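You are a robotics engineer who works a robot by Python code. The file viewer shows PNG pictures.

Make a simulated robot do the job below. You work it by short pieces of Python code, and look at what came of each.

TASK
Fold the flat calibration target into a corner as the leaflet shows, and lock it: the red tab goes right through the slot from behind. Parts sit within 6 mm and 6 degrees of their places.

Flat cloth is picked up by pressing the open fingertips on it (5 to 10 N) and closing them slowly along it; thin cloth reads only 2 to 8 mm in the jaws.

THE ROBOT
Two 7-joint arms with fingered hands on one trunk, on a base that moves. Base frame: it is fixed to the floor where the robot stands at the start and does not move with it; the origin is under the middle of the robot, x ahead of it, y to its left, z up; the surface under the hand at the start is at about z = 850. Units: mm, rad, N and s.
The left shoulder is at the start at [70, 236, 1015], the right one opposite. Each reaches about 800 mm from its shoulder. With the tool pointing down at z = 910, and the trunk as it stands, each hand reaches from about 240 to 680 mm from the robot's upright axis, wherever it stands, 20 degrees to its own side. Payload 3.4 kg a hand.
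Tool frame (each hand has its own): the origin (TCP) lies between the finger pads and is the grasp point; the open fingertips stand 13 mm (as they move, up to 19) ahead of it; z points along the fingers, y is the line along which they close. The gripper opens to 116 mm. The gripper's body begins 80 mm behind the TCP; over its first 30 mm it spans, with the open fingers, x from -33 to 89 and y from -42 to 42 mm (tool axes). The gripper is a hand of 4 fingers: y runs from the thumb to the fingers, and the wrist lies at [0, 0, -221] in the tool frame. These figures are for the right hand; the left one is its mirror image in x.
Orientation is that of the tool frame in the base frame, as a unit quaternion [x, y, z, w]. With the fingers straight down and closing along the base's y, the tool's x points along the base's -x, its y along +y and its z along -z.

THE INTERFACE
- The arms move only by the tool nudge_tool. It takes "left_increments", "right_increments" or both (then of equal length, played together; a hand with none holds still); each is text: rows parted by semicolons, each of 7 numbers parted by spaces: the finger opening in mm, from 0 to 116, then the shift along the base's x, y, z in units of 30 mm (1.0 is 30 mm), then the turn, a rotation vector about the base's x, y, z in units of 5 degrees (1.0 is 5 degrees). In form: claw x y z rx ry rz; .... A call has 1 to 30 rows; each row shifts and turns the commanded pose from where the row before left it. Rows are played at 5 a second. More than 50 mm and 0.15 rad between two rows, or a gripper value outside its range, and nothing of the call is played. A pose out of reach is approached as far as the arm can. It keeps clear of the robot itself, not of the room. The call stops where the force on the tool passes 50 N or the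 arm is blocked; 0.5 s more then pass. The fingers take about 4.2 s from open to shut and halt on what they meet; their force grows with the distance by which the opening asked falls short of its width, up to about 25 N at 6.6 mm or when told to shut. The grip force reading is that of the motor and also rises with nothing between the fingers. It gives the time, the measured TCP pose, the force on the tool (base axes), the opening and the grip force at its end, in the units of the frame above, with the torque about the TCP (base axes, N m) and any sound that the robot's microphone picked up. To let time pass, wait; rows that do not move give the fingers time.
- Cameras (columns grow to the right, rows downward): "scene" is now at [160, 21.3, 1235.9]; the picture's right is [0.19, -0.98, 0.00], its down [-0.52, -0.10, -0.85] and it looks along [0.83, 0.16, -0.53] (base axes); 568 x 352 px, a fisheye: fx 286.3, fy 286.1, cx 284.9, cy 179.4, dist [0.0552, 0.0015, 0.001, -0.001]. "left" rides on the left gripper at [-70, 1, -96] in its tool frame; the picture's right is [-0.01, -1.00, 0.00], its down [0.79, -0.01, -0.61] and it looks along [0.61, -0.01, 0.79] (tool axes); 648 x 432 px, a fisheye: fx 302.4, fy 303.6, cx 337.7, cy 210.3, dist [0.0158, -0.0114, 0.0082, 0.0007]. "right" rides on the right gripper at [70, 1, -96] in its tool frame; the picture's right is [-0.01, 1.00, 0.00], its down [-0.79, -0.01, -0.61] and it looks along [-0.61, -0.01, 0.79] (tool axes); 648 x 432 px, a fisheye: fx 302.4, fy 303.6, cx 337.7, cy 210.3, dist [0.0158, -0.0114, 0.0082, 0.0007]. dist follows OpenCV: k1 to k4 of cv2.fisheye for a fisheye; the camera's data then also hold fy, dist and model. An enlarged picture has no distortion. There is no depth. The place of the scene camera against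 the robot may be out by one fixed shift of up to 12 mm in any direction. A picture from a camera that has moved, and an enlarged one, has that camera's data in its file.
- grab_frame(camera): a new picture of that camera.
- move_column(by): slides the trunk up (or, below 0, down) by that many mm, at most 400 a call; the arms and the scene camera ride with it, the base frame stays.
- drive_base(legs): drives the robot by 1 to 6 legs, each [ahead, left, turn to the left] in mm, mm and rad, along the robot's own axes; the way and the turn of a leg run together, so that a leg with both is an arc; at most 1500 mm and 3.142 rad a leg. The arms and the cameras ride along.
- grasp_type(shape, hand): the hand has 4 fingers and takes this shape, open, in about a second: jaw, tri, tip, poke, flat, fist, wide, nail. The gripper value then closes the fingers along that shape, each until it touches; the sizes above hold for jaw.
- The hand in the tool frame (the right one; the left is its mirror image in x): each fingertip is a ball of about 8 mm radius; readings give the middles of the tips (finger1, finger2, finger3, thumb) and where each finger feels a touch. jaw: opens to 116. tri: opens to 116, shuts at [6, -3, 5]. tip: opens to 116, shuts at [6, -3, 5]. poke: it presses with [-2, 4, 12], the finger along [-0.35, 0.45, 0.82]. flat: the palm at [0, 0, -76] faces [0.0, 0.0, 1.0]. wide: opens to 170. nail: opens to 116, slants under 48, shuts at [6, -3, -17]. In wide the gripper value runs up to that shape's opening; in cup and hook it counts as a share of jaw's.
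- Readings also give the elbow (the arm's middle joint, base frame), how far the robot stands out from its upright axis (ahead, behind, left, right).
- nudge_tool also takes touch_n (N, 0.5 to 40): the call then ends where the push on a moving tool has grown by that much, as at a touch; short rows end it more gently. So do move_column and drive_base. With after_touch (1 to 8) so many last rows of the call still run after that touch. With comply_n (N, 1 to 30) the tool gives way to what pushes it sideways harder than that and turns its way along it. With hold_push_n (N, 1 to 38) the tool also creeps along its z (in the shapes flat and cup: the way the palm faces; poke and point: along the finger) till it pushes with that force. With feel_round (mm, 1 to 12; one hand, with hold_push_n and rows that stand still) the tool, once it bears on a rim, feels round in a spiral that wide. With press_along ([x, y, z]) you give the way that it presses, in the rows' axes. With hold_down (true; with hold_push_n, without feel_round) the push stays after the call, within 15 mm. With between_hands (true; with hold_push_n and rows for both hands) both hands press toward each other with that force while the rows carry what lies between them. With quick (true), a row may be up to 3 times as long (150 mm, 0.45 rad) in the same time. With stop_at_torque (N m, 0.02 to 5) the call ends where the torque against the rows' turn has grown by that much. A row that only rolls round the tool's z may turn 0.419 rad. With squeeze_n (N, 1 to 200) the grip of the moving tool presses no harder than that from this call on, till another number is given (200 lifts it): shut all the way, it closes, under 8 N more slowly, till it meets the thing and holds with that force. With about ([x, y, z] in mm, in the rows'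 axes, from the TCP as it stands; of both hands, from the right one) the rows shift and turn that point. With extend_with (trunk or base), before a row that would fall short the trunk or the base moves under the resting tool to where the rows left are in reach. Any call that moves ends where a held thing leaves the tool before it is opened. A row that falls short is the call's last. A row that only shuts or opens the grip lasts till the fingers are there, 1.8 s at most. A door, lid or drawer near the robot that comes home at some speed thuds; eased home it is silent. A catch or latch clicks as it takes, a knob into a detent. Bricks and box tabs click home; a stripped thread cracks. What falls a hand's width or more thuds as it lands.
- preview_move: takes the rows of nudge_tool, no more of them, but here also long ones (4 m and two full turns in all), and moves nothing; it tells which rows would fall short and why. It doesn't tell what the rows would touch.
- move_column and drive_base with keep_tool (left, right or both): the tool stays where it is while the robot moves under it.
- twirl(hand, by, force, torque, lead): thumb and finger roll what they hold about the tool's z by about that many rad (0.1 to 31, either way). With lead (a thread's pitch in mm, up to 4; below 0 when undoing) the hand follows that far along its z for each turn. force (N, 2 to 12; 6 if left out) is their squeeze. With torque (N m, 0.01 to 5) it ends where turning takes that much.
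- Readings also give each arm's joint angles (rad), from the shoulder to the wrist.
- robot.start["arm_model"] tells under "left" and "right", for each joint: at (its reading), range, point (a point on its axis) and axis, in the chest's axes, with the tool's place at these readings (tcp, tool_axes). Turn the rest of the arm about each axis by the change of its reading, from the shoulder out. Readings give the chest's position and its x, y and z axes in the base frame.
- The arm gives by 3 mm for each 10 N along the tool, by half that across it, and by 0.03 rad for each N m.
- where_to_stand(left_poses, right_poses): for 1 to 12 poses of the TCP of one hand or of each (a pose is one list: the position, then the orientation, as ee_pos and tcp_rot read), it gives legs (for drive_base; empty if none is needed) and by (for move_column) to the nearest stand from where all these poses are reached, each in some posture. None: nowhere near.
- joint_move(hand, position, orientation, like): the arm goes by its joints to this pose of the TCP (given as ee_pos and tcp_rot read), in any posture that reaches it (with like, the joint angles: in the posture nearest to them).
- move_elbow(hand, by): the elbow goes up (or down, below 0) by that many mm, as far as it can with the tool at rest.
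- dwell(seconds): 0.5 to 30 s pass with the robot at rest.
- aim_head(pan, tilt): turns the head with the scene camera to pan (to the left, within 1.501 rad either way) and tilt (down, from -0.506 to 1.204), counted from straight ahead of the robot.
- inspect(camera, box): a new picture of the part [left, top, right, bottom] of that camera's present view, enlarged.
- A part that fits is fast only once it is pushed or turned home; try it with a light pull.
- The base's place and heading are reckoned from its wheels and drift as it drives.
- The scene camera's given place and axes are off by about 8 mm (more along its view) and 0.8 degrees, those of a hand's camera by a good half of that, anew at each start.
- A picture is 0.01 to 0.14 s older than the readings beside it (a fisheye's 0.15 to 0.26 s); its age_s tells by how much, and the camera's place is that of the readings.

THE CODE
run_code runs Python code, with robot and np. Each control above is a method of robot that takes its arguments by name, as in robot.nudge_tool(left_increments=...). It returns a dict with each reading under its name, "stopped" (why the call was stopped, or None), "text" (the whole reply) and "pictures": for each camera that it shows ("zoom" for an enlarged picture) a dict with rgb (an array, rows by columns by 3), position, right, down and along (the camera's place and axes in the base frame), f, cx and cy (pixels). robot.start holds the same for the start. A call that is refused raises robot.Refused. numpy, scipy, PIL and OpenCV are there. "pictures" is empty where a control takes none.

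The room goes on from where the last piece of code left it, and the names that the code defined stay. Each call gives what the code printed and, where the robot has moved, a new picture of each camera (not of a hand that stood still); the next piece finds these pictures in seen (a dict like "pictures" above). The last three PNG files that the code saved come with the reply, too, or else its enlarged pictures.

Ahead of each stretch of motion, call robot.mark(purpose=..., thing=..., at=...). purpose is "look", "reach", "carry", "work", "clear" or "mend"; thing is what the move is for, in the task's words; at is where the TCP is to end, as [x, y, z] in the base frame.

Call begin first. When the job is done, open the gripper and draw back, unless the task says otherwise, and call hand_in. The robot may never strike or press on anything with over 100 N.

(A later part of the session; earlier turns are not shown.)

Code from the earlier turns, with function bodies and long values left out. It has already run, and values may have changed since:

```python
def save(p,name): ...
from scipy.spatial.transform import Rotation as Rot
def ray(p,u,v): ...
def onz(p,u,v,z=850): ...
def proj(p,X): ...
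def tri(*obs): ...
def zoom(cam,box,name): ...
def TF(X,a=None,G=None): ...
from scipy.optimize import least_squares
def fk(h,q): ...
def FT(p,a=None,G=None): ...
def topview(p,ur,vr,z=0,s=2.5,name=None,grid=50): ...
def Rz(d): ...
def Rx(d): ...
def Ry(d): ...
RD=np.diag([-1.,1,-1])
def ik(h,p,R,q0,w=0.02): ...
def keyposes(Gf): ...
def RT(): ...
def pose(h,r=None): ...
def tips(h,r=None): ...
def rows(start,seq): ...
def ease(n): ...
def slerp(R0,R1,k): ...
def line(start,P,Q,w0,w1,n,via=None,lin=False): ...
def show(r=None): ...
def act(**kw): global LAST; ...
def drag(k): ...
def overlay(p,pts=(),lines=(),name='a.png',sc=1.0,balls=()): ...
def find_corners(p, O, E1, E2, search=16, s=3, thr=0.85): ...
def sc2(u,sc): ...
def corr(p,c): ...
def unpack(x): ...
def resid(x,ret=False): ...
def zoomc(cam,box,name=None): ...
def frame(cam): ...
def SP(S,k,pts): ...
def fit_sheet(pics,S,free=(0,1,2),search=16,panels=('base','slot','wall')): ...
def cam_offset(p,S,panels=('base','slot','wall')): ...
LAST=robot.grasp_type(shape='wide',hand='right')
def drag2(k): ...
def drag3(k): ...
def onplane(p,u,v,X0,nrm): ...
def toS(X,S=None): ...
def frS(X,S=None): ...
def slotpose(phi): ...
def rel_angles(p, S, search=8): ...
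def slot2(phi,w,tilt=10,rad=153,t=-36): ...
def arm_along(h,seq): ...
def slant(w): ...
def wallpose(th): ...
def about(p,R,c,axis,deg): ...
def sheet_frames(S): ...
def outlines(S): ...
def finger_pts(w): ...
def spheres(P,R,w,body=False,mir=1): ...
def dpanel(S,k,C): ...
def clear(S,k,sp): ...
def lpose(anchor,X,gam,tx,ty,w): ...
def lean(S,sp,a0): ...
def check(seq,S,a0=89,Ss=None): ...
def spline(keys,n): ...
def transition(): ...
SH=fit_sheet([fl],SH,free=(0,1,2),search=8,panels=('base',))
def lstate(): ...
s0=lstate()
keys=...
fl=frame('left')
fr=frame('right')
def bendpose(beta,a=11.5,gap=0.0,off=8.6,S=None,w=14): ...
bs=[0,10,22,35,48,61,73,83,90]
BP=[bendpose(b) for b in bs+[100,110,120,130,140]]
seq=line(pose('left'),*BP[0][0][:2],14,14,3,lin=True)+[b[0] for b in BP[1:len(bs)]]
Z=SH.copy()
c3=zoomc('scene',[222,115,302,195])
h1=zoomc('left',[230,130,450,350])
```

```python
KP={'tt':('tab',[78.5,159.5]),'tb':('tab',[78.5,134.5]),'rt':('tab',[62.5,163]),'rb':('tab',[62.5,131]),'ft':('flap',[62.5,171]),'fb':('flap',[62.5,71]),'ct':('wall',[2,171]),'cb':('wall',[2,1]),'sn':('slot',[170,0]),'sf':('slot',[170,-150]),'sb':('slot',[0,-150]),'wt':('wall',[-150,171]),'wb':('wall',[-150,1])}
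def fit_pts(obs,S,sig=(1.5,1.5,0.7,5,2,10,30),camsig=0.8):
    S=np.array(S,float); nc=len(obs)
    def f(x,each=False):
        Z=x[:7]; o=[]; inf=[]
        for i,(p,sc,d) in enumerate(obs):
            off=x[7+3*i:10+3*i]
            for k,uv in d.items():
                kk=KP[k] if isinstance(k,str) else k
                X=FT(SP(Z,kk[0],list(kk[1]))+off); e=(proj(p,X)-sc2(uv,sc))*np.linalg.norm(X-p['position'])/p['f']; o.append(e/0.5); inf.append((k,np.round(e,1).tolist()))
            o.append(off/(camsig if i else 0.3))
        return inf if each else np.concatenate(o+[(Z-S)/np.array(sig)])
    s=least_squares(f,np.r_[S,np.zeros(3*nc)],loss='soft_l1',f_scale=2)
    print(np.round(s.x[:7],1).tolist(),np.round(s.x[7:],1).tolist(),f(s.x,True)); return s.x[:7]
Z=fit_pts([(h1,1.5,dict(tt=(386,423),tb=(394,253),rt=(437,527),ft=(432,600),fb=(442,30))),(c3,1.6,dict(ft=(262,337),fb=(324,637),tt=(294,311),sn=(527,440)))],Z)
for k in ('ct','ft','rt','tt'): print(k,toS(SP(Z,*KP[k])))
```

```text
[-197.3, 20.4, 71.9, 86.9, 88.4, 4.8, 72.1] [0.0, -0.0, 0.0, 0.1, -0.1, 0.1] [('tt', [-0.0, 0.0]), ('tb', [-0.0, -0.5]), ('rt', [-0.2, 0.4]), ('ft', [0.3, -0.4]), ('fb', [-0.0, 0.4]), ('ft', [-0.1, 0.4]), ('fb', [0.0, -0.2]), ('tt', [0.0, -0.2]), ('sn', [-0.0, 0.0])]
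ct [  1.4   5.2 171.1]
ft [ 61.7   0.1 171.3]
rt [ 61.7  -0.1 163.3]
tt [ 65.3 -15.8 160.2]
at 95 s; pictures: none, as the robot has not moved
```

```python
Zb=Z.copy(); Zb[5]=3.5
BP=[bendpose(b,a=11.5,off=7.0,S=Zb,gap=-0.5) for b in (84,97,110,122,133,141,145)]
print([float(b[2]) for b in BP]); check([b[0] for b in BP],SH,87,[b[1] for b in BP])
r=act(left_increments=rows(pose('left'),[b[0] for b in BP]))
print(toS(tips('left')))
Z[6]=135; Z[3]=92
c3=zoomc('scene',[222,115,302,195])
h1=zoomc('left',[230,130,450,350])
overlay(c3,lines=outlines(Z)[3:5],balls=tips('left'),name='a.png',sc=1.6)
overlay(h1,lines=outlines(Z)[3:4],balls=tips('left'),name='b.png',sc=1.5)
```

```text
[-8.0, -11.0, -13.0, -13.5, -13.0, -12.0, -11.5]
0 O [ 69. -10. 152.] I [ 40.  -6. 152.] a 89.75 slot [55. 60.  9.  0.] flap [39.  5. -1. 36.] tab [24. -2. 13. 30.] R 58
1 O [ 67. -12. 152.] I [ 38.  -6. 152.] a 91.5 slot [55. 62. 10.  0.] flap [40.  5. -1. 36.] tab [25. -2. 13. 31.] R 54
2 O [ 64. -12. 152.] I [ 35.  -6. 152.] a 93.0 slot [54. 63. 12.  0.] flap [41.  4. -1. 36.] tab [26. -2. 13. 32.] R 50
3 O [ 61. -12. 152.] I [ 32.  -6. 152.] a 94.25 slot [54. 63. 12.  0.] flap [41.  4. -1. 36.] tab [28. -2. 12. 33.] R 47
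4 O [ 58. -12. 152.] I [ 30.  -5. 152.] a 95.0 slot [54. 63. 12.  0.] flap [40.  4. -1. 36.] tab [29. -2. 12. 34.] R 45
5 O [ 56. -11. 152.] I [ 28.  -5. 152.] a 95.5 slot [54. 62. 12.  0.] flap [40.  4. -1. 36.] tab [30. -2. 13. 35.] R 44
6 O [ 56. -11. 152.] I [ 27.  -5. 152.] a 95.5 slot [53. 61. 11.  0.] flap [40.  3. -1. 36.] tab [31. -2. 13. 36.] R 43
t 96.9 stopped: None
   left_touch: [-, [23.1, 7.5, 5.6], -, [-20.8, -44.0, -23.7]]
   right_still pressing with: 6
   right_touch: [[17.5, 0.8, 0.4], [-18.7, 1.7, 0.5], [-18.4, 0.3, -0.2], [18.6, -2.0, 0.4]]
   left joints allow a turn about the tool's z of: [1.745, -4.363]
   robot x, y, heading: [192.8, -101.2, 0.442]
   chest position: [197.4, -100.1, 1293.6]
left p [-160.8   45.9  151.1] z [-0.195, 0.113, -0.974] y [0.495, 0.869, 0.002] F [ 0.2  1.3 -0.2] w 13.6 gf 0.0 q [1.64, 0.21, -1.95, 1.13, -1.28, 1.48, -1.24] elbow [-334.1  226.9  453.2]
    tips [[-138.2, 50.4, 142.2], [-171.4, 67.9, 150.4], [-185.2, 42.1, 150.4], [-152.9, 24.0, 142.2]]
right p [-223.4  -51.3  152. ] z [0.178, 0.423, -0.888] y [-0.939, 0.342, -0.025] F [-0.3 -1.5  5.1] w 12.4 gf 25.4 q [1.32, 0.68, -1.6, 1.96, -1.9, 1.0, 1.68] elbow [-369.9 -429.7  389.5]
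    tips [[-233.2, -65.0, 142.6], [-224.7, -32.7, 160.4], [-213.7, -36.8, 160.1], [-223.6, -67.8, 142.9]]
[[ 46.2 -47.4 142.2]
 [ 52.5 -10.4 150.4]
 [ 23.7  -5.3 150.4]
 [ 16.6 -41.6 142.2]]
at 97 s; pictures: scene, left, a.png, b.png
```

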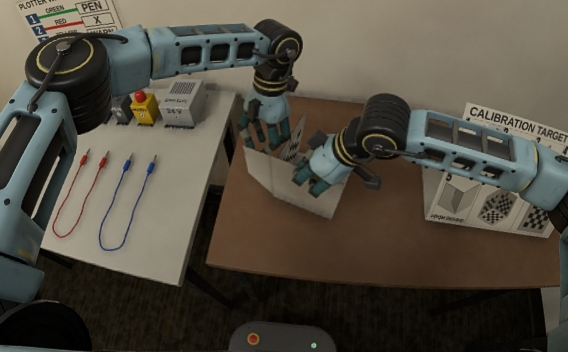

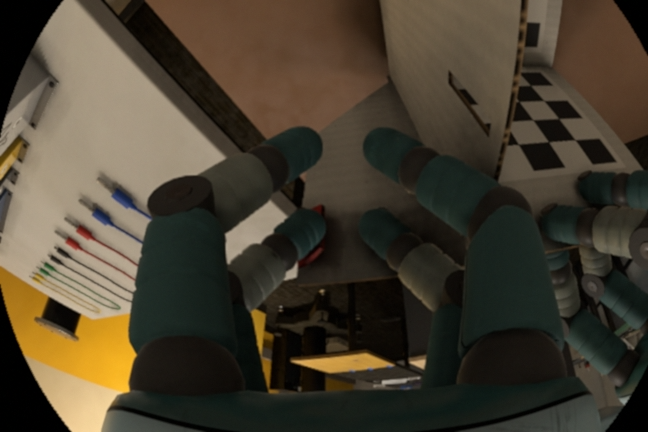

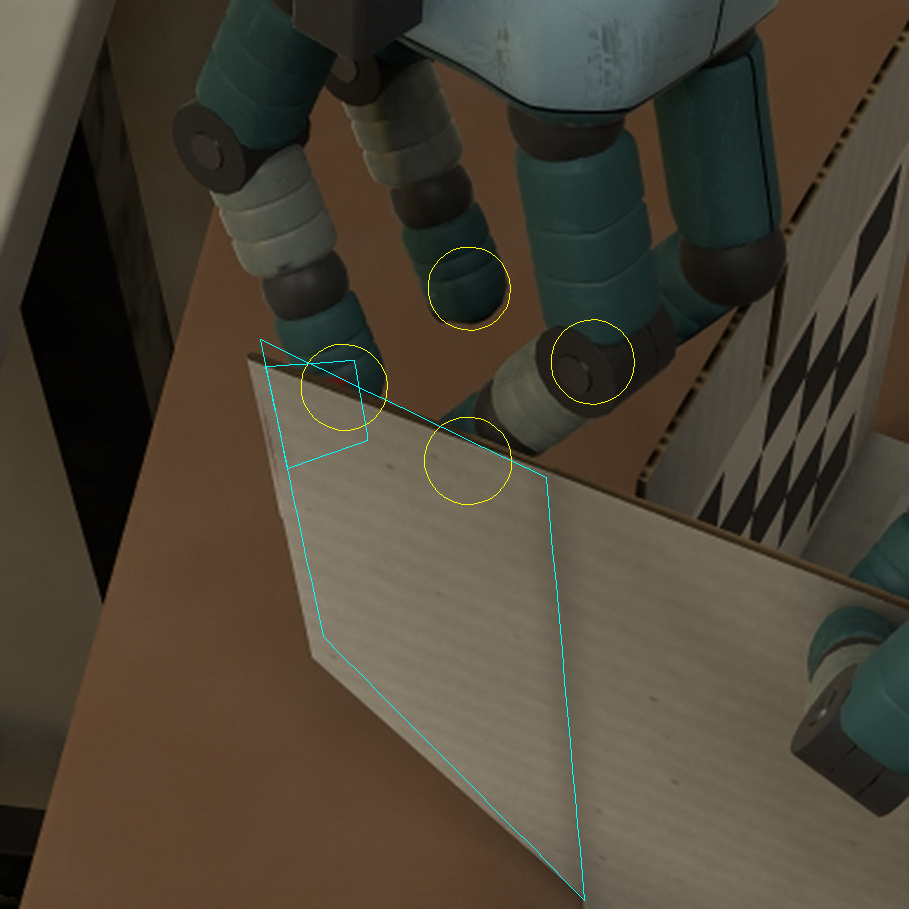

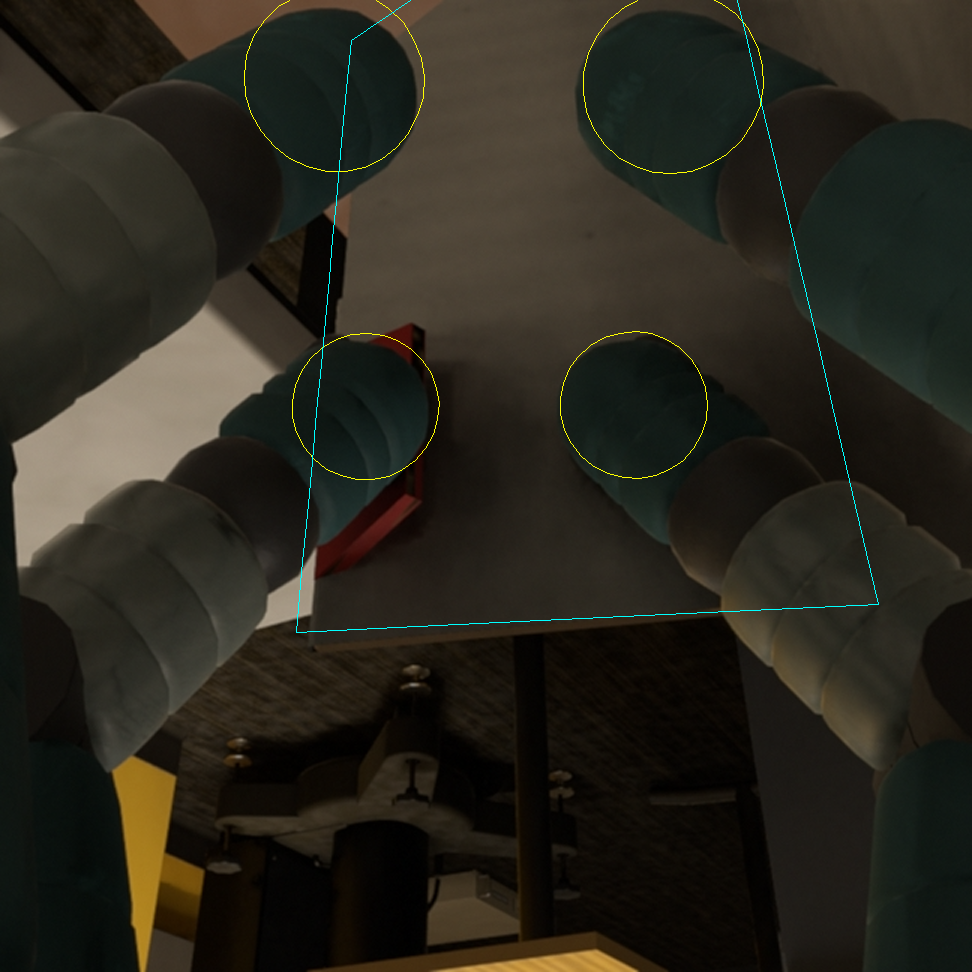

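```python
Z=fit_pts([(h1,1.5,dict(tt=(414,500),tb=(418,326),rt=(314,572),ft=(313,648))),(c3,1.6,dict(ft=(250,358),fb=(313,657),sn=(641,486)))],Z)
def lpose2(O,I,ty,tx=0):
    d=np.array(O[:2],float)-np.array(I[:2],float); w=np.linalg.norm(d)/np.cos(np.radians(tx))-15.4
    return lpose(1,O,np.degrees(np.arctan2(d[1],d[0])),tx,ty,w)
p,R=pose('left'); F_=toS(p+finger_pts(14)[:,0]@R.T)
keys=[[0,*F_[1],*F_[2][:2],13],[3,66,-14,150.5,29,-10,12],[6,78,-4,150.5,28,-16,10],[9,75,12,150.5,22,-23,8],[10,72,15,150.5,21,-25,8]]
seq=[lpose2(k[:3],k[3:5],k[5]) for k in spline(keys,11)]
Zc=Z.copy(); Zc[6]=60; Zc[5]=0; check(seq,Zc,96); print([round(s_[2]) for s_ in seq])
robot.mark(purpose="reach",thing="flap of the calibration target",at=FT(seq[-1][0]).tolist())
r=act(left_increments=rows((p,R),seq))
print(toS(tips('left')))
Z[6]=75; Z[3]=90
c3=zoomc('scene',[222,115,302,195])
h1=zoomc('left',[200,110,480,390])
overlay(c3,lines=outlines(Z)[3:4],balls=tips('left'),name='a.png',sc=1.6)
overlay(h1,lines=outlines(Z)[3:4],name='b.png',sc=1.5)
```

```text
[-197.3, 19.9, 71.9, 94.4, 89.0, -0.8, 147.0] [0.0, -0.0, -0.1, -0.2, -0.1, -0.1] [('tt', [-0.0, 0.1]), ('tb', [0.2, -0.5]), ('rt', [0.2, 0.9]), ('ft', [-0.4, -0.1]), ('ft', [0.1, -0.0]), ('fb', [-0.1, -0.1]), ('sn', [-0.0, 0.0])]
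0 O [ 57. -13. 151.] I [ 26.  -7. 151.] a 95.75 slot [56. 64. 12.  0.] flap [43.  7.  1. 37.] tab [34. -1. 27. 51.] R 44
1 O [ 61. -14. 151.] I [ 28.  -8. 151.] a 94.5 slot [58. 65. 10.  0.] flap [44.  8.  2. 38.] tab [33. -3. 26. 49.] R 47
2 O [ 65. -14. 151.] I [ 29. -10. 151.] a 93.5 slot [61. 66. 10.  1.] flap [45.  8.  4. 40.] tab [32. -4. 26. 48.] R 49
3 O [ 69. -13. 150.] I [ 29. -11. 150.] a 92.0 slot [64. 66.  8.  0.] flap [45.  9.  5. 42.] tab [31. -6. 26. 47.] R 50
4 O [ 74. -10. 150.] I [ 29. -13. 150.] a 89.75 slot [67. 65.  4.  0.] flap [44. 10.  7. 44.] tab [29. -4. 27. 46.] R 52
5 O [ 77.  -6. 150.] I [ 28. -15. 150.] a 87.75 slot [70. 64.  0.  1.] flap [42. 10.  9. 46.] tab [27.  0. 29. 45.] R 55
6 O [ 78.  -2. 150.] I [ 28. -17. 150.] a 87.5 slot [74. 64.  0.  5.] flap [40.  9. 11. 47.] tab [25.  3. 30. 43.] R 56
7 O [ 77.   3. 150.] I [ 26. -19. 150.] a 87.5 slot [78. 63.  0.  9.] flap [37.  8. 13. 47.] tab [22.  5. 33. 43.] R 58
8 O [ 76.   8. 150.] I [ 24. -21. 150.] a 87.75 slot [81. 63.  0. 14.] flap [35.  7. 15. 48.] tab [20.  6. 36. 42.] R 59
9 O [ 75.  12. 150.] I [ 22. -23. 150.] a 88.0 slot [83. 63.  0. 17.] flap [32.  8. 17. 48.] tab [19.  7. 38. 42.] R 60
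10 O [ 72.  15. 150.] I [ 21. -25. 150.] a 88.0 slot [82. 61.  0. 20.] flap [30.  7. 19. 48.] tab [17.  7. 40. 41.] R 61
[16, 18, 21, 25, 30, 34, 37, 41, 45, 48, 49]
t 99.7 stopped: None
   right_still pressing with: 6
   right_touch: [[17.7, 0.2, -0.5], [-18.6, 2.3, -0.1], [-17.9, 0.8, -0.4], [18.0, -1.7, 1.7]]
   left joints allow a turn about the tool's z of: [2.618, -3.665]
   robot x, y, heading: [192.8, -101.2, 0.442]
   chest position: [195.1, -100.3, 1296.6]
left p [-160.6   71.8  152.3] z [-0.137, -0.047, -0.989] y [-0.343, 0.939, 0.003] F [0.4 0.8 0.3] w 48.5 gf 0.0 q [1.69, 0.41, -1.99, 1.33, -1.23, 1.3, -0.42] elbow [-347.5  279.1  465.5]
    tips [[-154.2, 107.6, 144.5], [-190.9, 95.9, 150.4], [-168.0, 34.7, 149.7], [-132.5, 46.8, 144.3]]
right p [-223.1  -51.1  152. ] z [0.178, 0.423, -0.888] y [-0.939, 0.342, -0.025] F [-0.9 -0.   5.4] w 12.4 gf 25.2 q [1.32, 0.68, -1.61, 1.96, -1.9, 1.0, 1.68] elbow [-370.6 -432.1  389. ]
    tips [[-232.9, -64.8, 142.6], [-224.4, -32.6, 160.4], [-213.4, -36.6, 160.1], [-223.3, -67.6, 142.9]]
[[ 95.6 -14.4 144.5]
 [ 73.   16.9 150.4]
 [ 22.1 -23.9 149.7]
 [ 44.5 -53.9 144.3]]
at 100 s; pictures: scene, left, a.png, b.png
```

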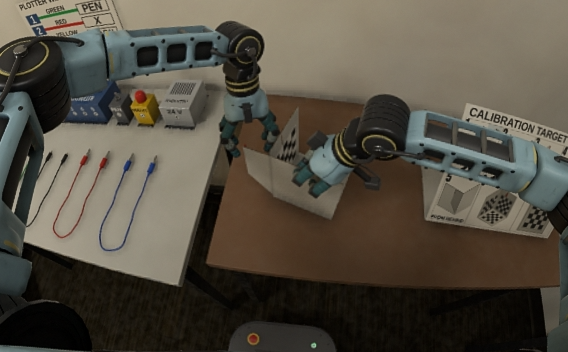

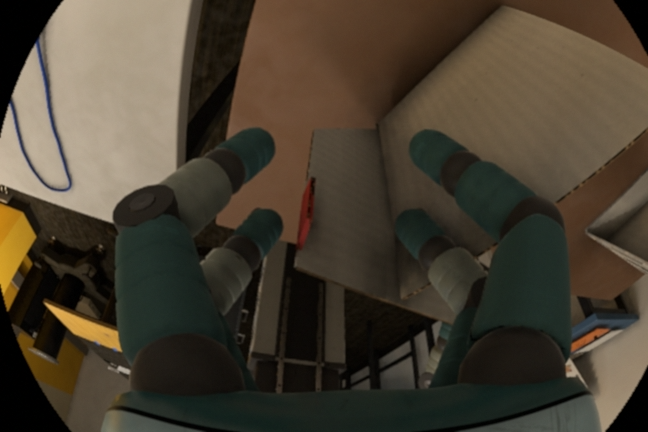

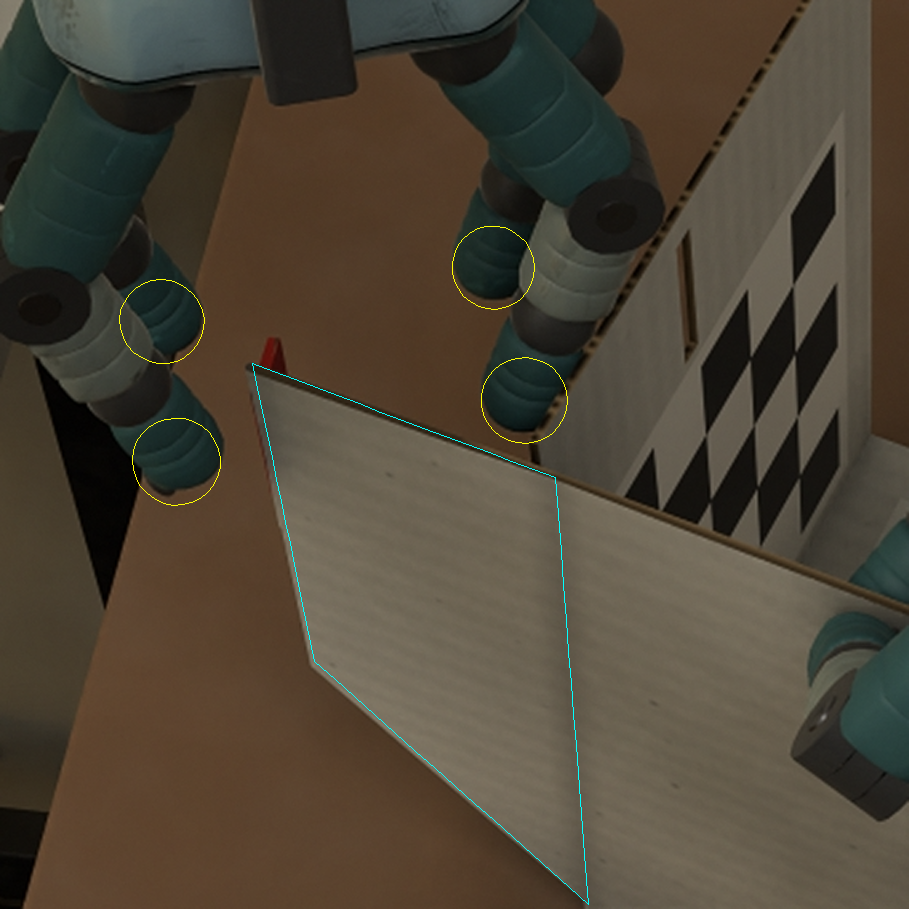

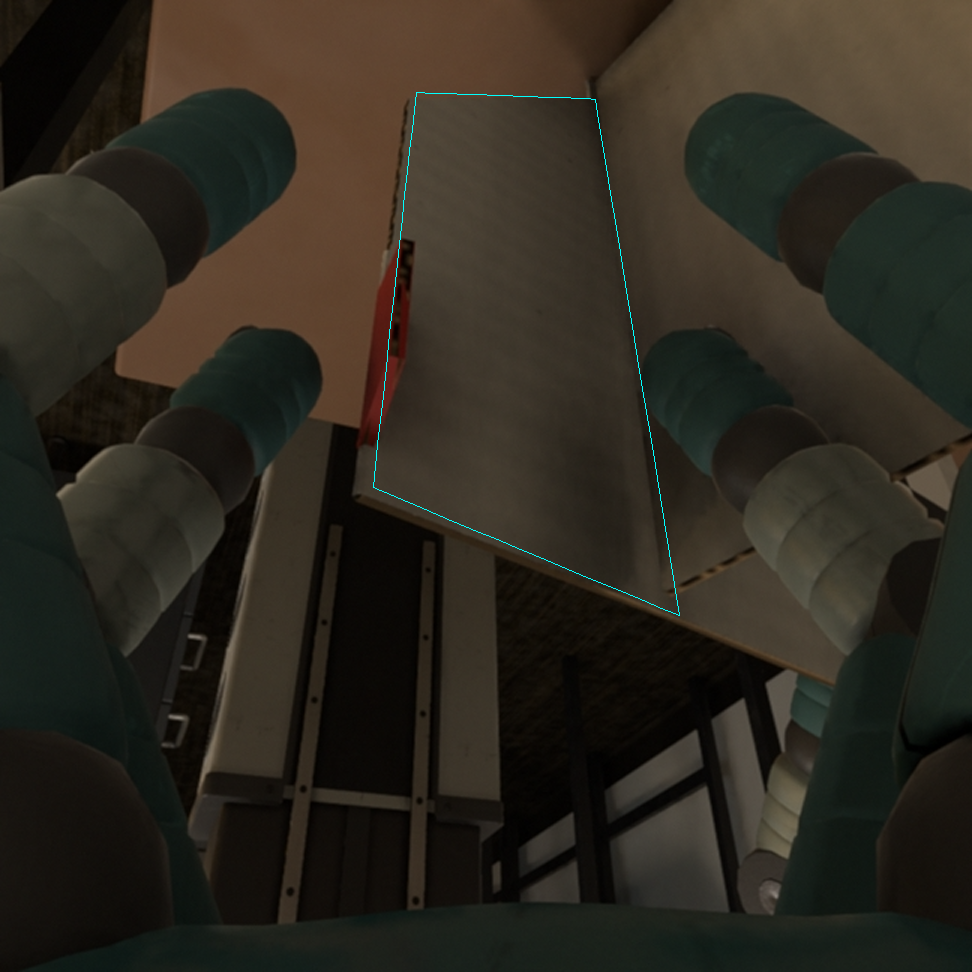

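```python
Z=fit_pts([(h1,1.5,dict(tt=(397,357),tb=(408,241),rt=(367,445),ft=(358,495),fb=(409,101),sn=(667,591))),(c3,1.6,dict(ft=(247,366),fb=(311,664),tt=(274,340),cb=(587,903)))],Z)
for k in ('ct','ft','rt','tt','tb','sn'): print(k,toS(SP(Z,*KP[k]),Z))
```

```text
[-196.2, 20.0, 72.0, 86.7, 88.9, -4.2, 75.7] [-0.1, 0.0, 0.1, 1.7, -0.3, 0.1] [('tt', [0.2, 0.3]), ('tb', [0.4, -0.6]), ('rt', [-0.3, 0.4]), ('ft', [0.1, 0.1]), ('fb', [-0.5, -0.1]), ('sn', [0.2, -0.5]), ('ft', [-0.1, 0.1]), ('fb', [-0.4, -0.1]), ('tt', [-0.5, -0.7]), ('cb', [1.2, 2.4])]
ct [  2.    4.1 171.2]
ft [ 62.3   8.6 171.1]
rt [ 62.3   8.4 163.1]
tt [ 67.4  -6.8 159.9]
tb [ 67.4  -7.3 134.9]
sn [  9.7   0.  170.9]
at 100 s; pictures: none, as the robot has not moved
```

```python
SH=Z.copy(); es=Rz(SH[2])[:,0]; et=Rz(SH[2])[:,1]
s0=lstate(); p,R=pose('left'); F_=toS(p+finger_pts(s0[-1])[:,0]@R.T); print(np.round(s0,1))
keys=[[0,*F_[3],*s0[3:]],[5,70,-33,149,70,0,3,38],[9,79,-13,151,90,0,0,19],[11,75,-6,151,94,0,0,14],[14,66,-5.3,151,94,0,0,14],[17,58,-5,151,94,0,0,14],[19,55,-3.8,151,94,0,0,14]]
seq=[lpose(3,k[:3],*k[3:]) for k in spline(keys,19)]
check(seq,SH,87)
print(max(float(np.linalg.norm(Rot.from_matrix(b[1]@a[1].T).as_rotvec())) for a,b in zip([(p,R)]+seq[:-1],seq)))
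robot.mark(purpose="work",thing="red tab",at=FT(seq[-1][0]).tolist())
r=act(left_increments=rows((p,R),seq))
print(toS(tips('left')))
Z[6]=155; Z[3]=88
c3=zoomc('scene',[222,115,302,195])
h1=zoomc('left',[230,90,450,310])
overlay(c3,lines=outlines(Z)[3:4],balls=tips('left'),name='a.png',sc=1.6)
overlay(h1,lines=outlines(Z)[3:4],name='b.png',sc=1.5)
```

```text
[ 73.4  17.2 150.5  38.   -0.2   8.3  48.5]
0 O [ 70.  23. 151.] I [ 25. -22. 151.] a 86.5 slot [79. 56.  0. 23.] flap [28.  7. 18. 47.] tab [20.  8. 36. 36.] R 65
1 O [ 66.  26. 151.] I [ 28. -22. 151.] a 85.5 slot [75. 51.  0. 27.] flap [25. 10. 18. 44.] tab [21. 10. 33. 31.] R 69
2 O [ 61.  29. 151.] I [ 30. -21. 151.] a 84.5 slot [71. 46.  0. 30.] flap [23. 12. 18. 40.] tab [21. 12. 31. 26.] R 72
3 O [ 57.  30. 151.] I [ 32. -21. 151.] a 83.75 slot [67. 41.  1. 33.] flap [21. 13. 18. 37.] tab [20. 14. 29. 22.] R 74
4 O [ 53.  30. 151.] I [ 34. -20. 151.] a 82.75 slot [62. 36.  0. 34.] flap [19. 14. 17. 33.] tab [18. 16. 27. 18.] R 75
5 O [ 48.  29. 151.] I [ 36. -19. 151.] a 82.0 slot [58. 31.  1. 36.] flap [17. 13. 16. 29.] tab [17. 17. 24. 14.] R 71
6 O [ 45.  26. 151.] I [ 38. -17. 151.] a 81.0 slot [53. 25.  1. 38.] flap [15. 10. 15. 25.] tab [15. 17. 22. 10.] R 68
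7 O [ 43.  23. 151.] I [ 40. -15. 151.] a 80.0 slot [48. 20.  0. 38.] flap [14.  8. 13. 21.] tab [13. 16. 19.  7.] R 66
8 O [ 41.  21. 151.] I [ 41. -13. 151.] a 79.5 slot [46. 17.  0. 38.] flap [13.  6. 11. 18.] tab [12. 16. 18.  4.] R 65
9 O [ 38.  21. 151.] I [ 40. -10. 151.] a 79.75 slot [44. 15.  0. 38.] flap [11.  5.  8. 14.] tab [11. 18. 18.  1.] R 63
10 O [ 35.  21. 151.] I [ 37.  -9. 151.] a 80.75 slot [44. 15.  1. 39.] flap [10.  5.  6. 10.] tab [10. 21. 20. -1.] R 60
11 O [ 32.  21. 151.] I [ 34.  -8. 151.] a 81.5 slot [44. 15.  0. 38.] flap [8. 6. 5. 8.] tab [ 9. 24. 23. -4.] R 57
12 O [ 29.  21. 151.] I [ 31.  -8. 151.] a 82.75 slot [44. 15.  1. 39.] flap [7. 6. 5. 6.] tab [ 8. 27. 26. -7.] R 54
13 O [ 26.  21. 151.] I [ 28.  -8. 151.] a 83.75 slot [44. 15.  1. 38.] flap [7. 7. 5. 5.] tab [ 7. 30. 29. -8.] R 51
14 O [ 23.  21. 151.] I [ 25.  -8. 151.] a 84.75 slot [44. 15.  1. 38.] flap [7. 7. 4. 4.] tab [ 8. 33. 31. -5.] R 48
15 O [ 20.  22. 151.] I [ 22.  -8. 151.] a 85.75 slot [44. 15.  1. 39.] flap [7. 7. 4. 4.] tab [ 8. 35. 34. -3.] R 45
16 O [ 18.  22. 151.] I [ 20.  -8. 151.] a 86.5 slot [44. 15.  1. 39.] flap [8. 8. 4. 4.] tab [ 9. 37. 36. -1.] R 43
17 O [ 16.  22. 151.] I [ 18.  -7. 151.] a 87.0 slot [44. 15.  0. 38.] flap [8. 8. 3. 3.] tab [10. 39. 38.  1.] R 41
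18 O [ 15.  23. 151.] I [ 17.  -6. 151.] a 87.5 slot [44. 16.  1. 38.] flap [9. 9. 2. 2.] tab [12. 41. 39.  2.] R 40
0.12416632738076396
t 103.9 stopped: None
   left_touch: [-, -, -, [-16.1, -7.9, 4.3]]
   right_still pressing with: 6
   right_touch: [[17.9, 0.3, 0.4], [-19.7, 1.8, 0.4], [-17.8, -0.1, -0.5], [19.0, -2.2, 1.4]]
   left joints allow a turn about the tool's z of: [3.84, -2.269]
   robot x, y, heading: [192.8, -101.3, 0.442]
   chest position: [197.1, -100.1, 1293.8]
left p [-194.5   55.5  155.8] z [-0.003, 0.001, -1.0] y [-0.97, 0.243, 0.003] F [ 1.   0.3 -0.7] w 11.2 gf 0.7 q [1.85, 0.43, -2.13, 1.65, -1.33, 1.13, 0.82] elbow [-354.1  283.3  501.4]
    tips [[-201.9, 76.8, 151.5], [-211.0, 39.9, 152.5], [-187.9, 34.2, 152.3], [-176.5, 70.6, 151.4]]
right p [-223.3  -51.2  152. ] z [0.178, 0.422, -0.889] y [-0.94, 0.34, -0.027] F [-1.6 -1.7  5.3] w 12.4 gf 24.3 q [1.32, 0.68, -1.6, 1.96, -1.9, 1.0, 1.68] elbow [-366.3 -430.5  388.3]
    tips [[-233.2, -64.9, 142.6], [-224.7, -32.6, 160.4], [-213.0, -36.2, 161.2], [-221.9, -69.5, 141.8]]
[[ 52.3  23.  151.5]
 [ 14.4  20.3 152.5]
 [ 16.1  -3.5 152.3]
 [ 54.2  -3.1 151.4]]
at 104 s; pictures: scene, left, a.png, b.png
```

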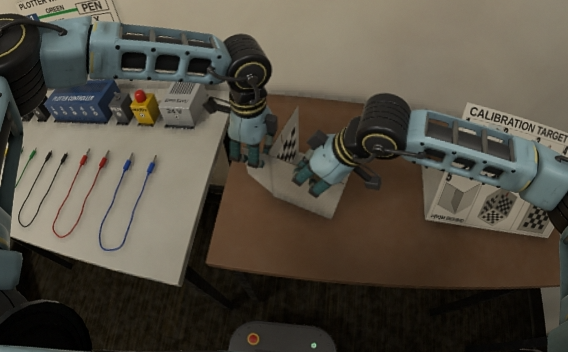

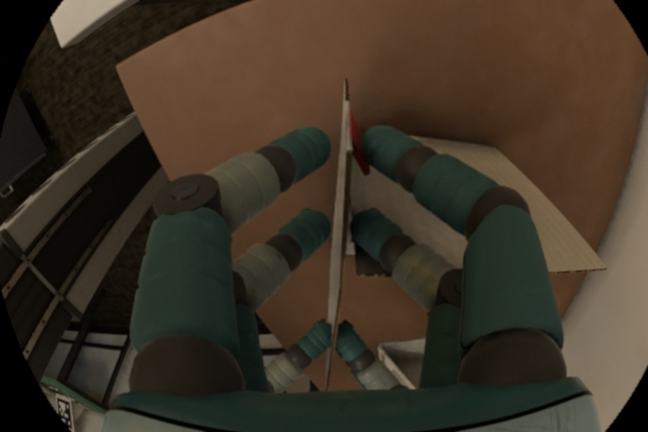

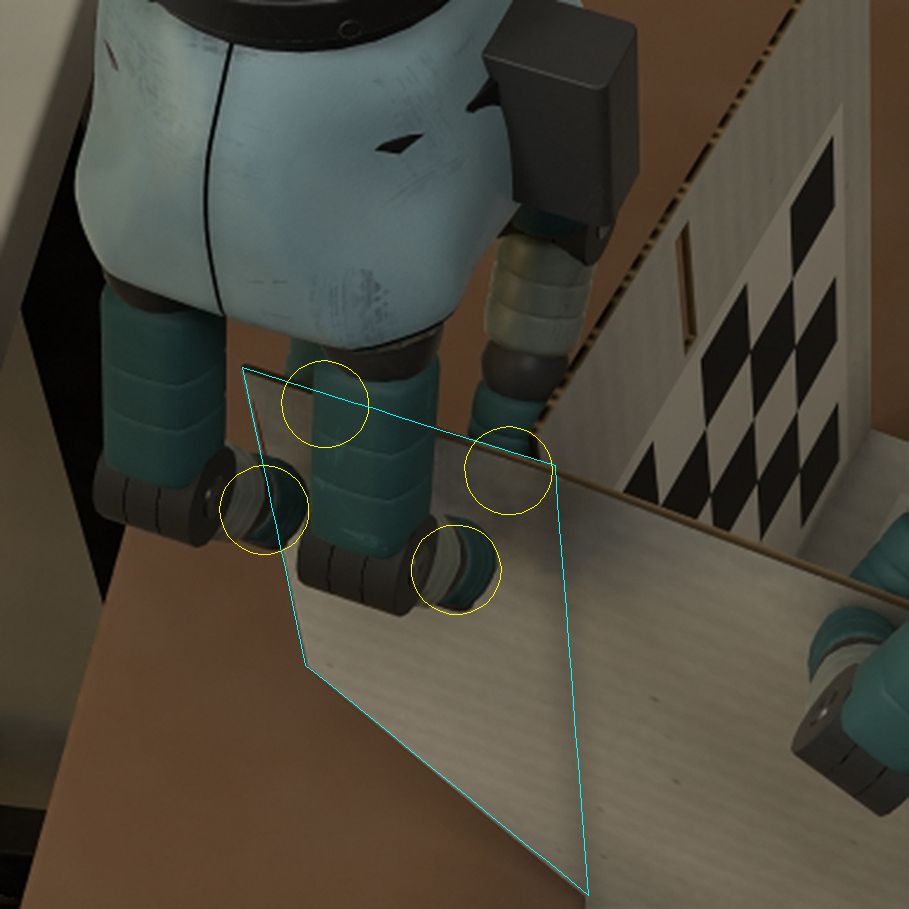

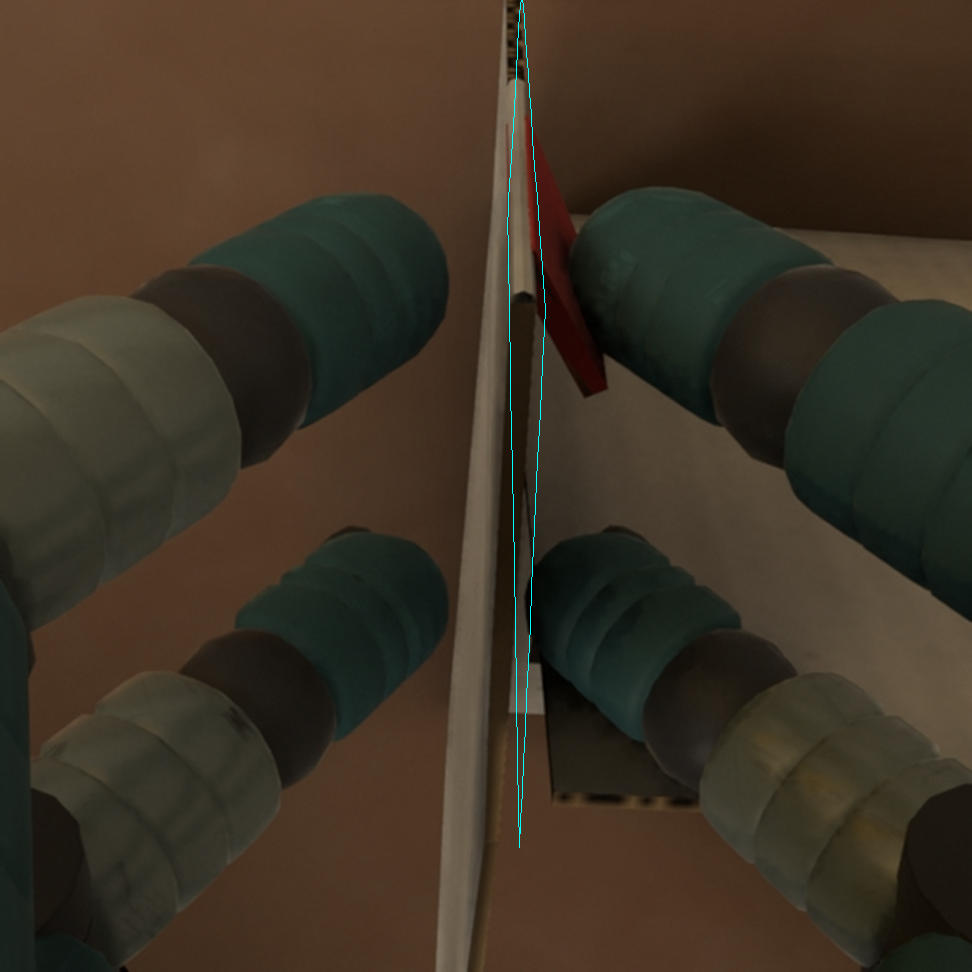

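```python
p,R=pose('left')
P=p-1.5*et-2*es; Rn=Rz(-2)@R
seq=line((p,R),P,Rn,0,0,2,lin=True)+[(P,Rn,0)]*3
r=act(left_increments=rows((p,R),seq),squeeze_n=12)
print(toS(tips('left')))
h1=zoomc('left',[280,90,420,230],'b.png')
```

```text
t 105.1 stopped: None
   left_mean force: [0.18, 2.86, 0.1]
   left_touch: [[-19.2, 0.2, 1.8], [19.6, 1.5, 2.1], [19.5, -1.8, 3.2], [-17.3, -2.9, 3.3]]
   right_mean force: [-0.22, -2.88, 5.84]
   right_still pressing with: 6
   right_touch: [[17.1, 0.0, -0.2], [-18.5, 1.7, -0.6], [-18.0, 0.2, 0.1], [18.6, -2.1, 0.9]]
   left joints allow a turn about the tool's z of: [3.665, -2.443]
   robot x, y, heading: [192.8, -101.2, 0.442]
   chest position: [197.5, -99.8, 1293.8]
left p [-192.7   53.8  156.8] z [0.005, 0.003, -1.0] y [-0.961, 0.276, -0.005] F [ 2.5  2.9 -0.3] w 9.0 gf 12.2 q [1.85, 0.43, -2.12, 1.64, -1.34, 1.13, 0.8] elbow [-356.4  282.9  504. ]
    tips [[-192.2, 74.0, 155.3], [-204.1, 36.8, 154.8], [-192.1, 34.4, 153.7], [-179.0, 68.7, 153.8]]
right p [-223.2  -51.4  152. ] z [0.178, 0.422, -0.889] y [-0.94, 0.34, -0.027] F [-2.8 -3.1  4.8] w 12.4 gf 24.6 q [1.32, 0.68, -1.6, 1.96, -1.9, 1.0, 1.68] elbow [-366.3 -430.5  388.3]
    tips [[-233.1, -65.2, 142.6], [-224.6, -32.9, 160.4], [-212.9, -36.5, 161.2], [-221.8, -69.8, 141.8]]
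[[ 52.6  12.9 155.3]
 [ 13.6  12.7 154.8]
 [ 15.    0.6 153.7]
 [ 51.6  -1.3 153.8]]
at 105 s; pictures: scene, b.png
```

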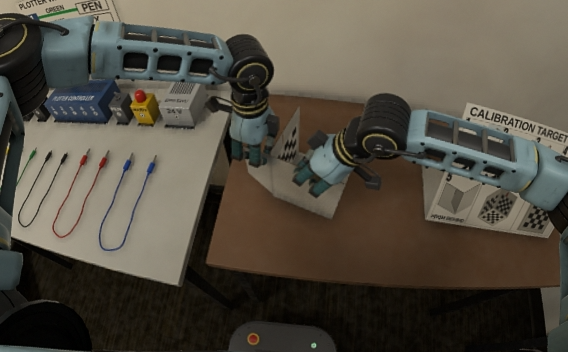

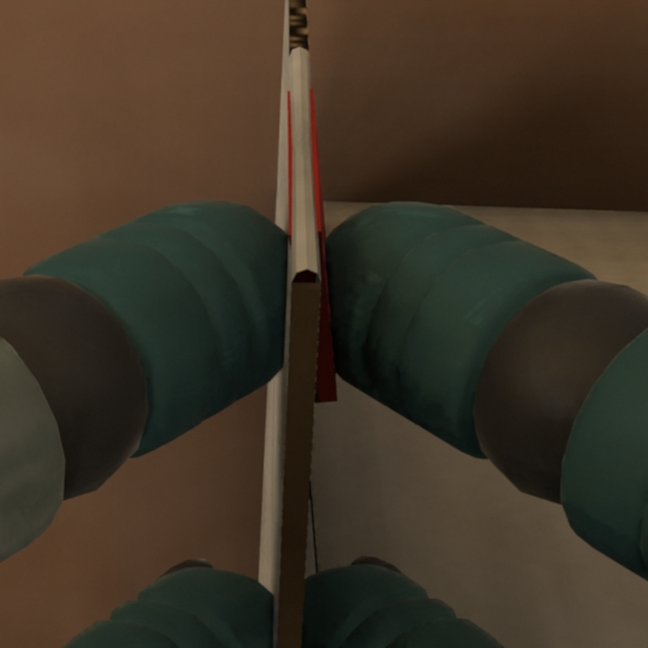

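```python
p,R=pose('left'); F_=toS(p+finger_pts(0)[:,0]@R.T)
keys=[[0,*F_[1],*F_[2][:2],0],[3,15,20,152,15.5,-9,0],[7,27,24,152,15,-24,2],[11,48,19,151,15,-35,6],[12,50,17.5,151,15,-37,6]]
seq=[lpose2(k[:3],k[3:5],k[5]) for k in spline(keys,12)]
seq=[(a,b,max(w,14)) for a,b,w in seq]
Zc=SH.copy(); Zc[6]=90; Zc[5]=-2; check(seq,Zc,88); print([round(s_[2]) for s_ in seq])
robot.mark(purpose="reach",thing="flap of the calibration target",at=FT(seq[-1][0]).tolist())
r=act(left_increments=rows((p,R),seq))
print(toS(tips('left')))
Z[6]=88; Z[3]=90
c3=zoomc('scene',[222,115,302,195])
h1=zoomc('left',[200,100,480,380])
overlay(c3,lines=outlines(Z)[3:4],balls=tips('left'),name='a.png',sc=1.6)
overlay(h1,lines=outlines(Z)[3:4],name='b.png',sc=1.5)
```

```text
0 O [ 14.  21. 152.] I [ 15.  -8. 152.] a 88.25 slot [44. 15.  1. 39.] flap [8. 8. 3. 3.] tab [11. 42. 38.  0.] R 39
1 O [ 14.  21. 152.] I [ 15.  -9. 152.] a 88.25 slot [44. 15.  1. 39.] flap [8. 8. 4. 4.] tab [11. 41. 38.  0.] R 39
2 O [ 15.  20. 152.] I [ 16.  -9. 152.] a 88.25 slot [44. 14.  1. 38.] flap [6. 7. 4. 5.] tab [ 9. 41. 38.  0.] R 39
3 O [ 16.  21. 152.] I [ 15. -12. 152.] a 88.5 slot [45. 16.  1. 38.] flap [ 6.  8.  8. 10.] tab [ 8. 40. 39.  1.] R 40
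4 O [ 19.  23. 152.] I [ 15. -16. 152.] a 88.75 slot [48. 19.  0. 38.] flap [ 4.  9. 12. 17.] tab [ 6. 37. 39.  6.] R 43
5 O [ 23.  24. 152.] I [ 15. -20. 152.] a 89.0 slot [51. 23.  0. 37.] flap [ 2. 10. 16. 24.] tab [ 3. 34. 40. 12.] R 46
6 O [ 27.  24. 152.] I [ 15. -24. 152.] a 89.25 slot [55. 26.  1. 36.] flap [ 0. 10. 19. 30.] tab [ 1. 31. 41. 17.] R 50
7 O [ 32.  23. 152.] I [ 15. -27. 152.] a 89.25 slot [58. 29.  0. 35.] flap [-1. 10. 22. 36.] tab [-1. 26. 42. 23.] R 55
8 O [ 38.  22. 152.] I [ 15. -30. 152.] a 89.5 slot [63. 34.  1. 33.] flap [ 2.  8. 25. 42.] tab [ 1. 20. 43. 29.] R 61
9 O [ 44.  21. 151.] I [ 15. -33. 151.] a 89.5 slot [67. 38.  0. 31.] flap [ 7.  6. 28. 47.] tab [ 6. 15. 44. 35.] R 62
10 O [ 48.  19. 151.] I [ 15. -35. 151.] a 89.5 slot [70. 41.  0. 30.] flap [11.  5. 30. 51.] tab [ 9. 11. 45. 39.] R 63
11 O [ 50.  17. 151.] I [ 15. -37. 151.] a 89.5 slot [72. 43.  0. 30.] flap [13.  3. 32. 54.] tab [10.  8. 46. 42.] R 63
[14, 14, 14, 18, 24, 29, 34, 38, 42, 45, 48, 49]
t 108.0 stopped: None
   right_still pressing with: 6
   right_touch: [[17.0, 0.2, -0.4], [-18.4, 1.8, 0.5], [-18.4, 0.0, 0.2], [18.5, -2.4, 1.2]]
   left joints allow a turn about the tool's z of: [2.967, -3.142]
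   robot x, y, heading: [192.8, -101.2, 0.442]
   chest position: [196.9, -100.2, 1294.3]
left p [-161.8   59.7  153.3] z [-0.085, -0.061, -0.995] y [-0.634, 0.773, 0.006] F [ 0.3  1.3 -0.2] w 48.9 gf 0.1 q [1.73, 0.41, -2.03, 1.4, -1.24, 1.22, -0.03] elbow [-348.5  281.1  475.7]
    tips [[-167.3, 97.0, 147.2], [-197.5, 72.8, 150.4], [-156.0, 22.9, 150.1], [-127.7, 46.3, 145.8]]
right p [-223.   -51.3  152. ] z [0.178, 0.422, -0.889] y [-0.94, 0.34, -0.027] F [-1.4  1.   5.1] w 12.4 gf 25.1 q [1.32, 0.68, -1.61, 1.96, -1.9, 1.0, 1.68] elbow [-370.  -428.3  384.9]
    tips [[-232.8, -65.1, 142.6], [-224.4, -32.8, 160.4], [-212.6, -36.4, 161.2], [-221.6, -69.7, 141.8]]
[[ 82.1  -3.7 147.2]
 [ 49.8  17.6 150.4]
 [ 15.1 -37.3 150.1]
 [ 46.1 -57.  145.8]]
at 108 s; pictures: scene, left, a.png, b.png
```

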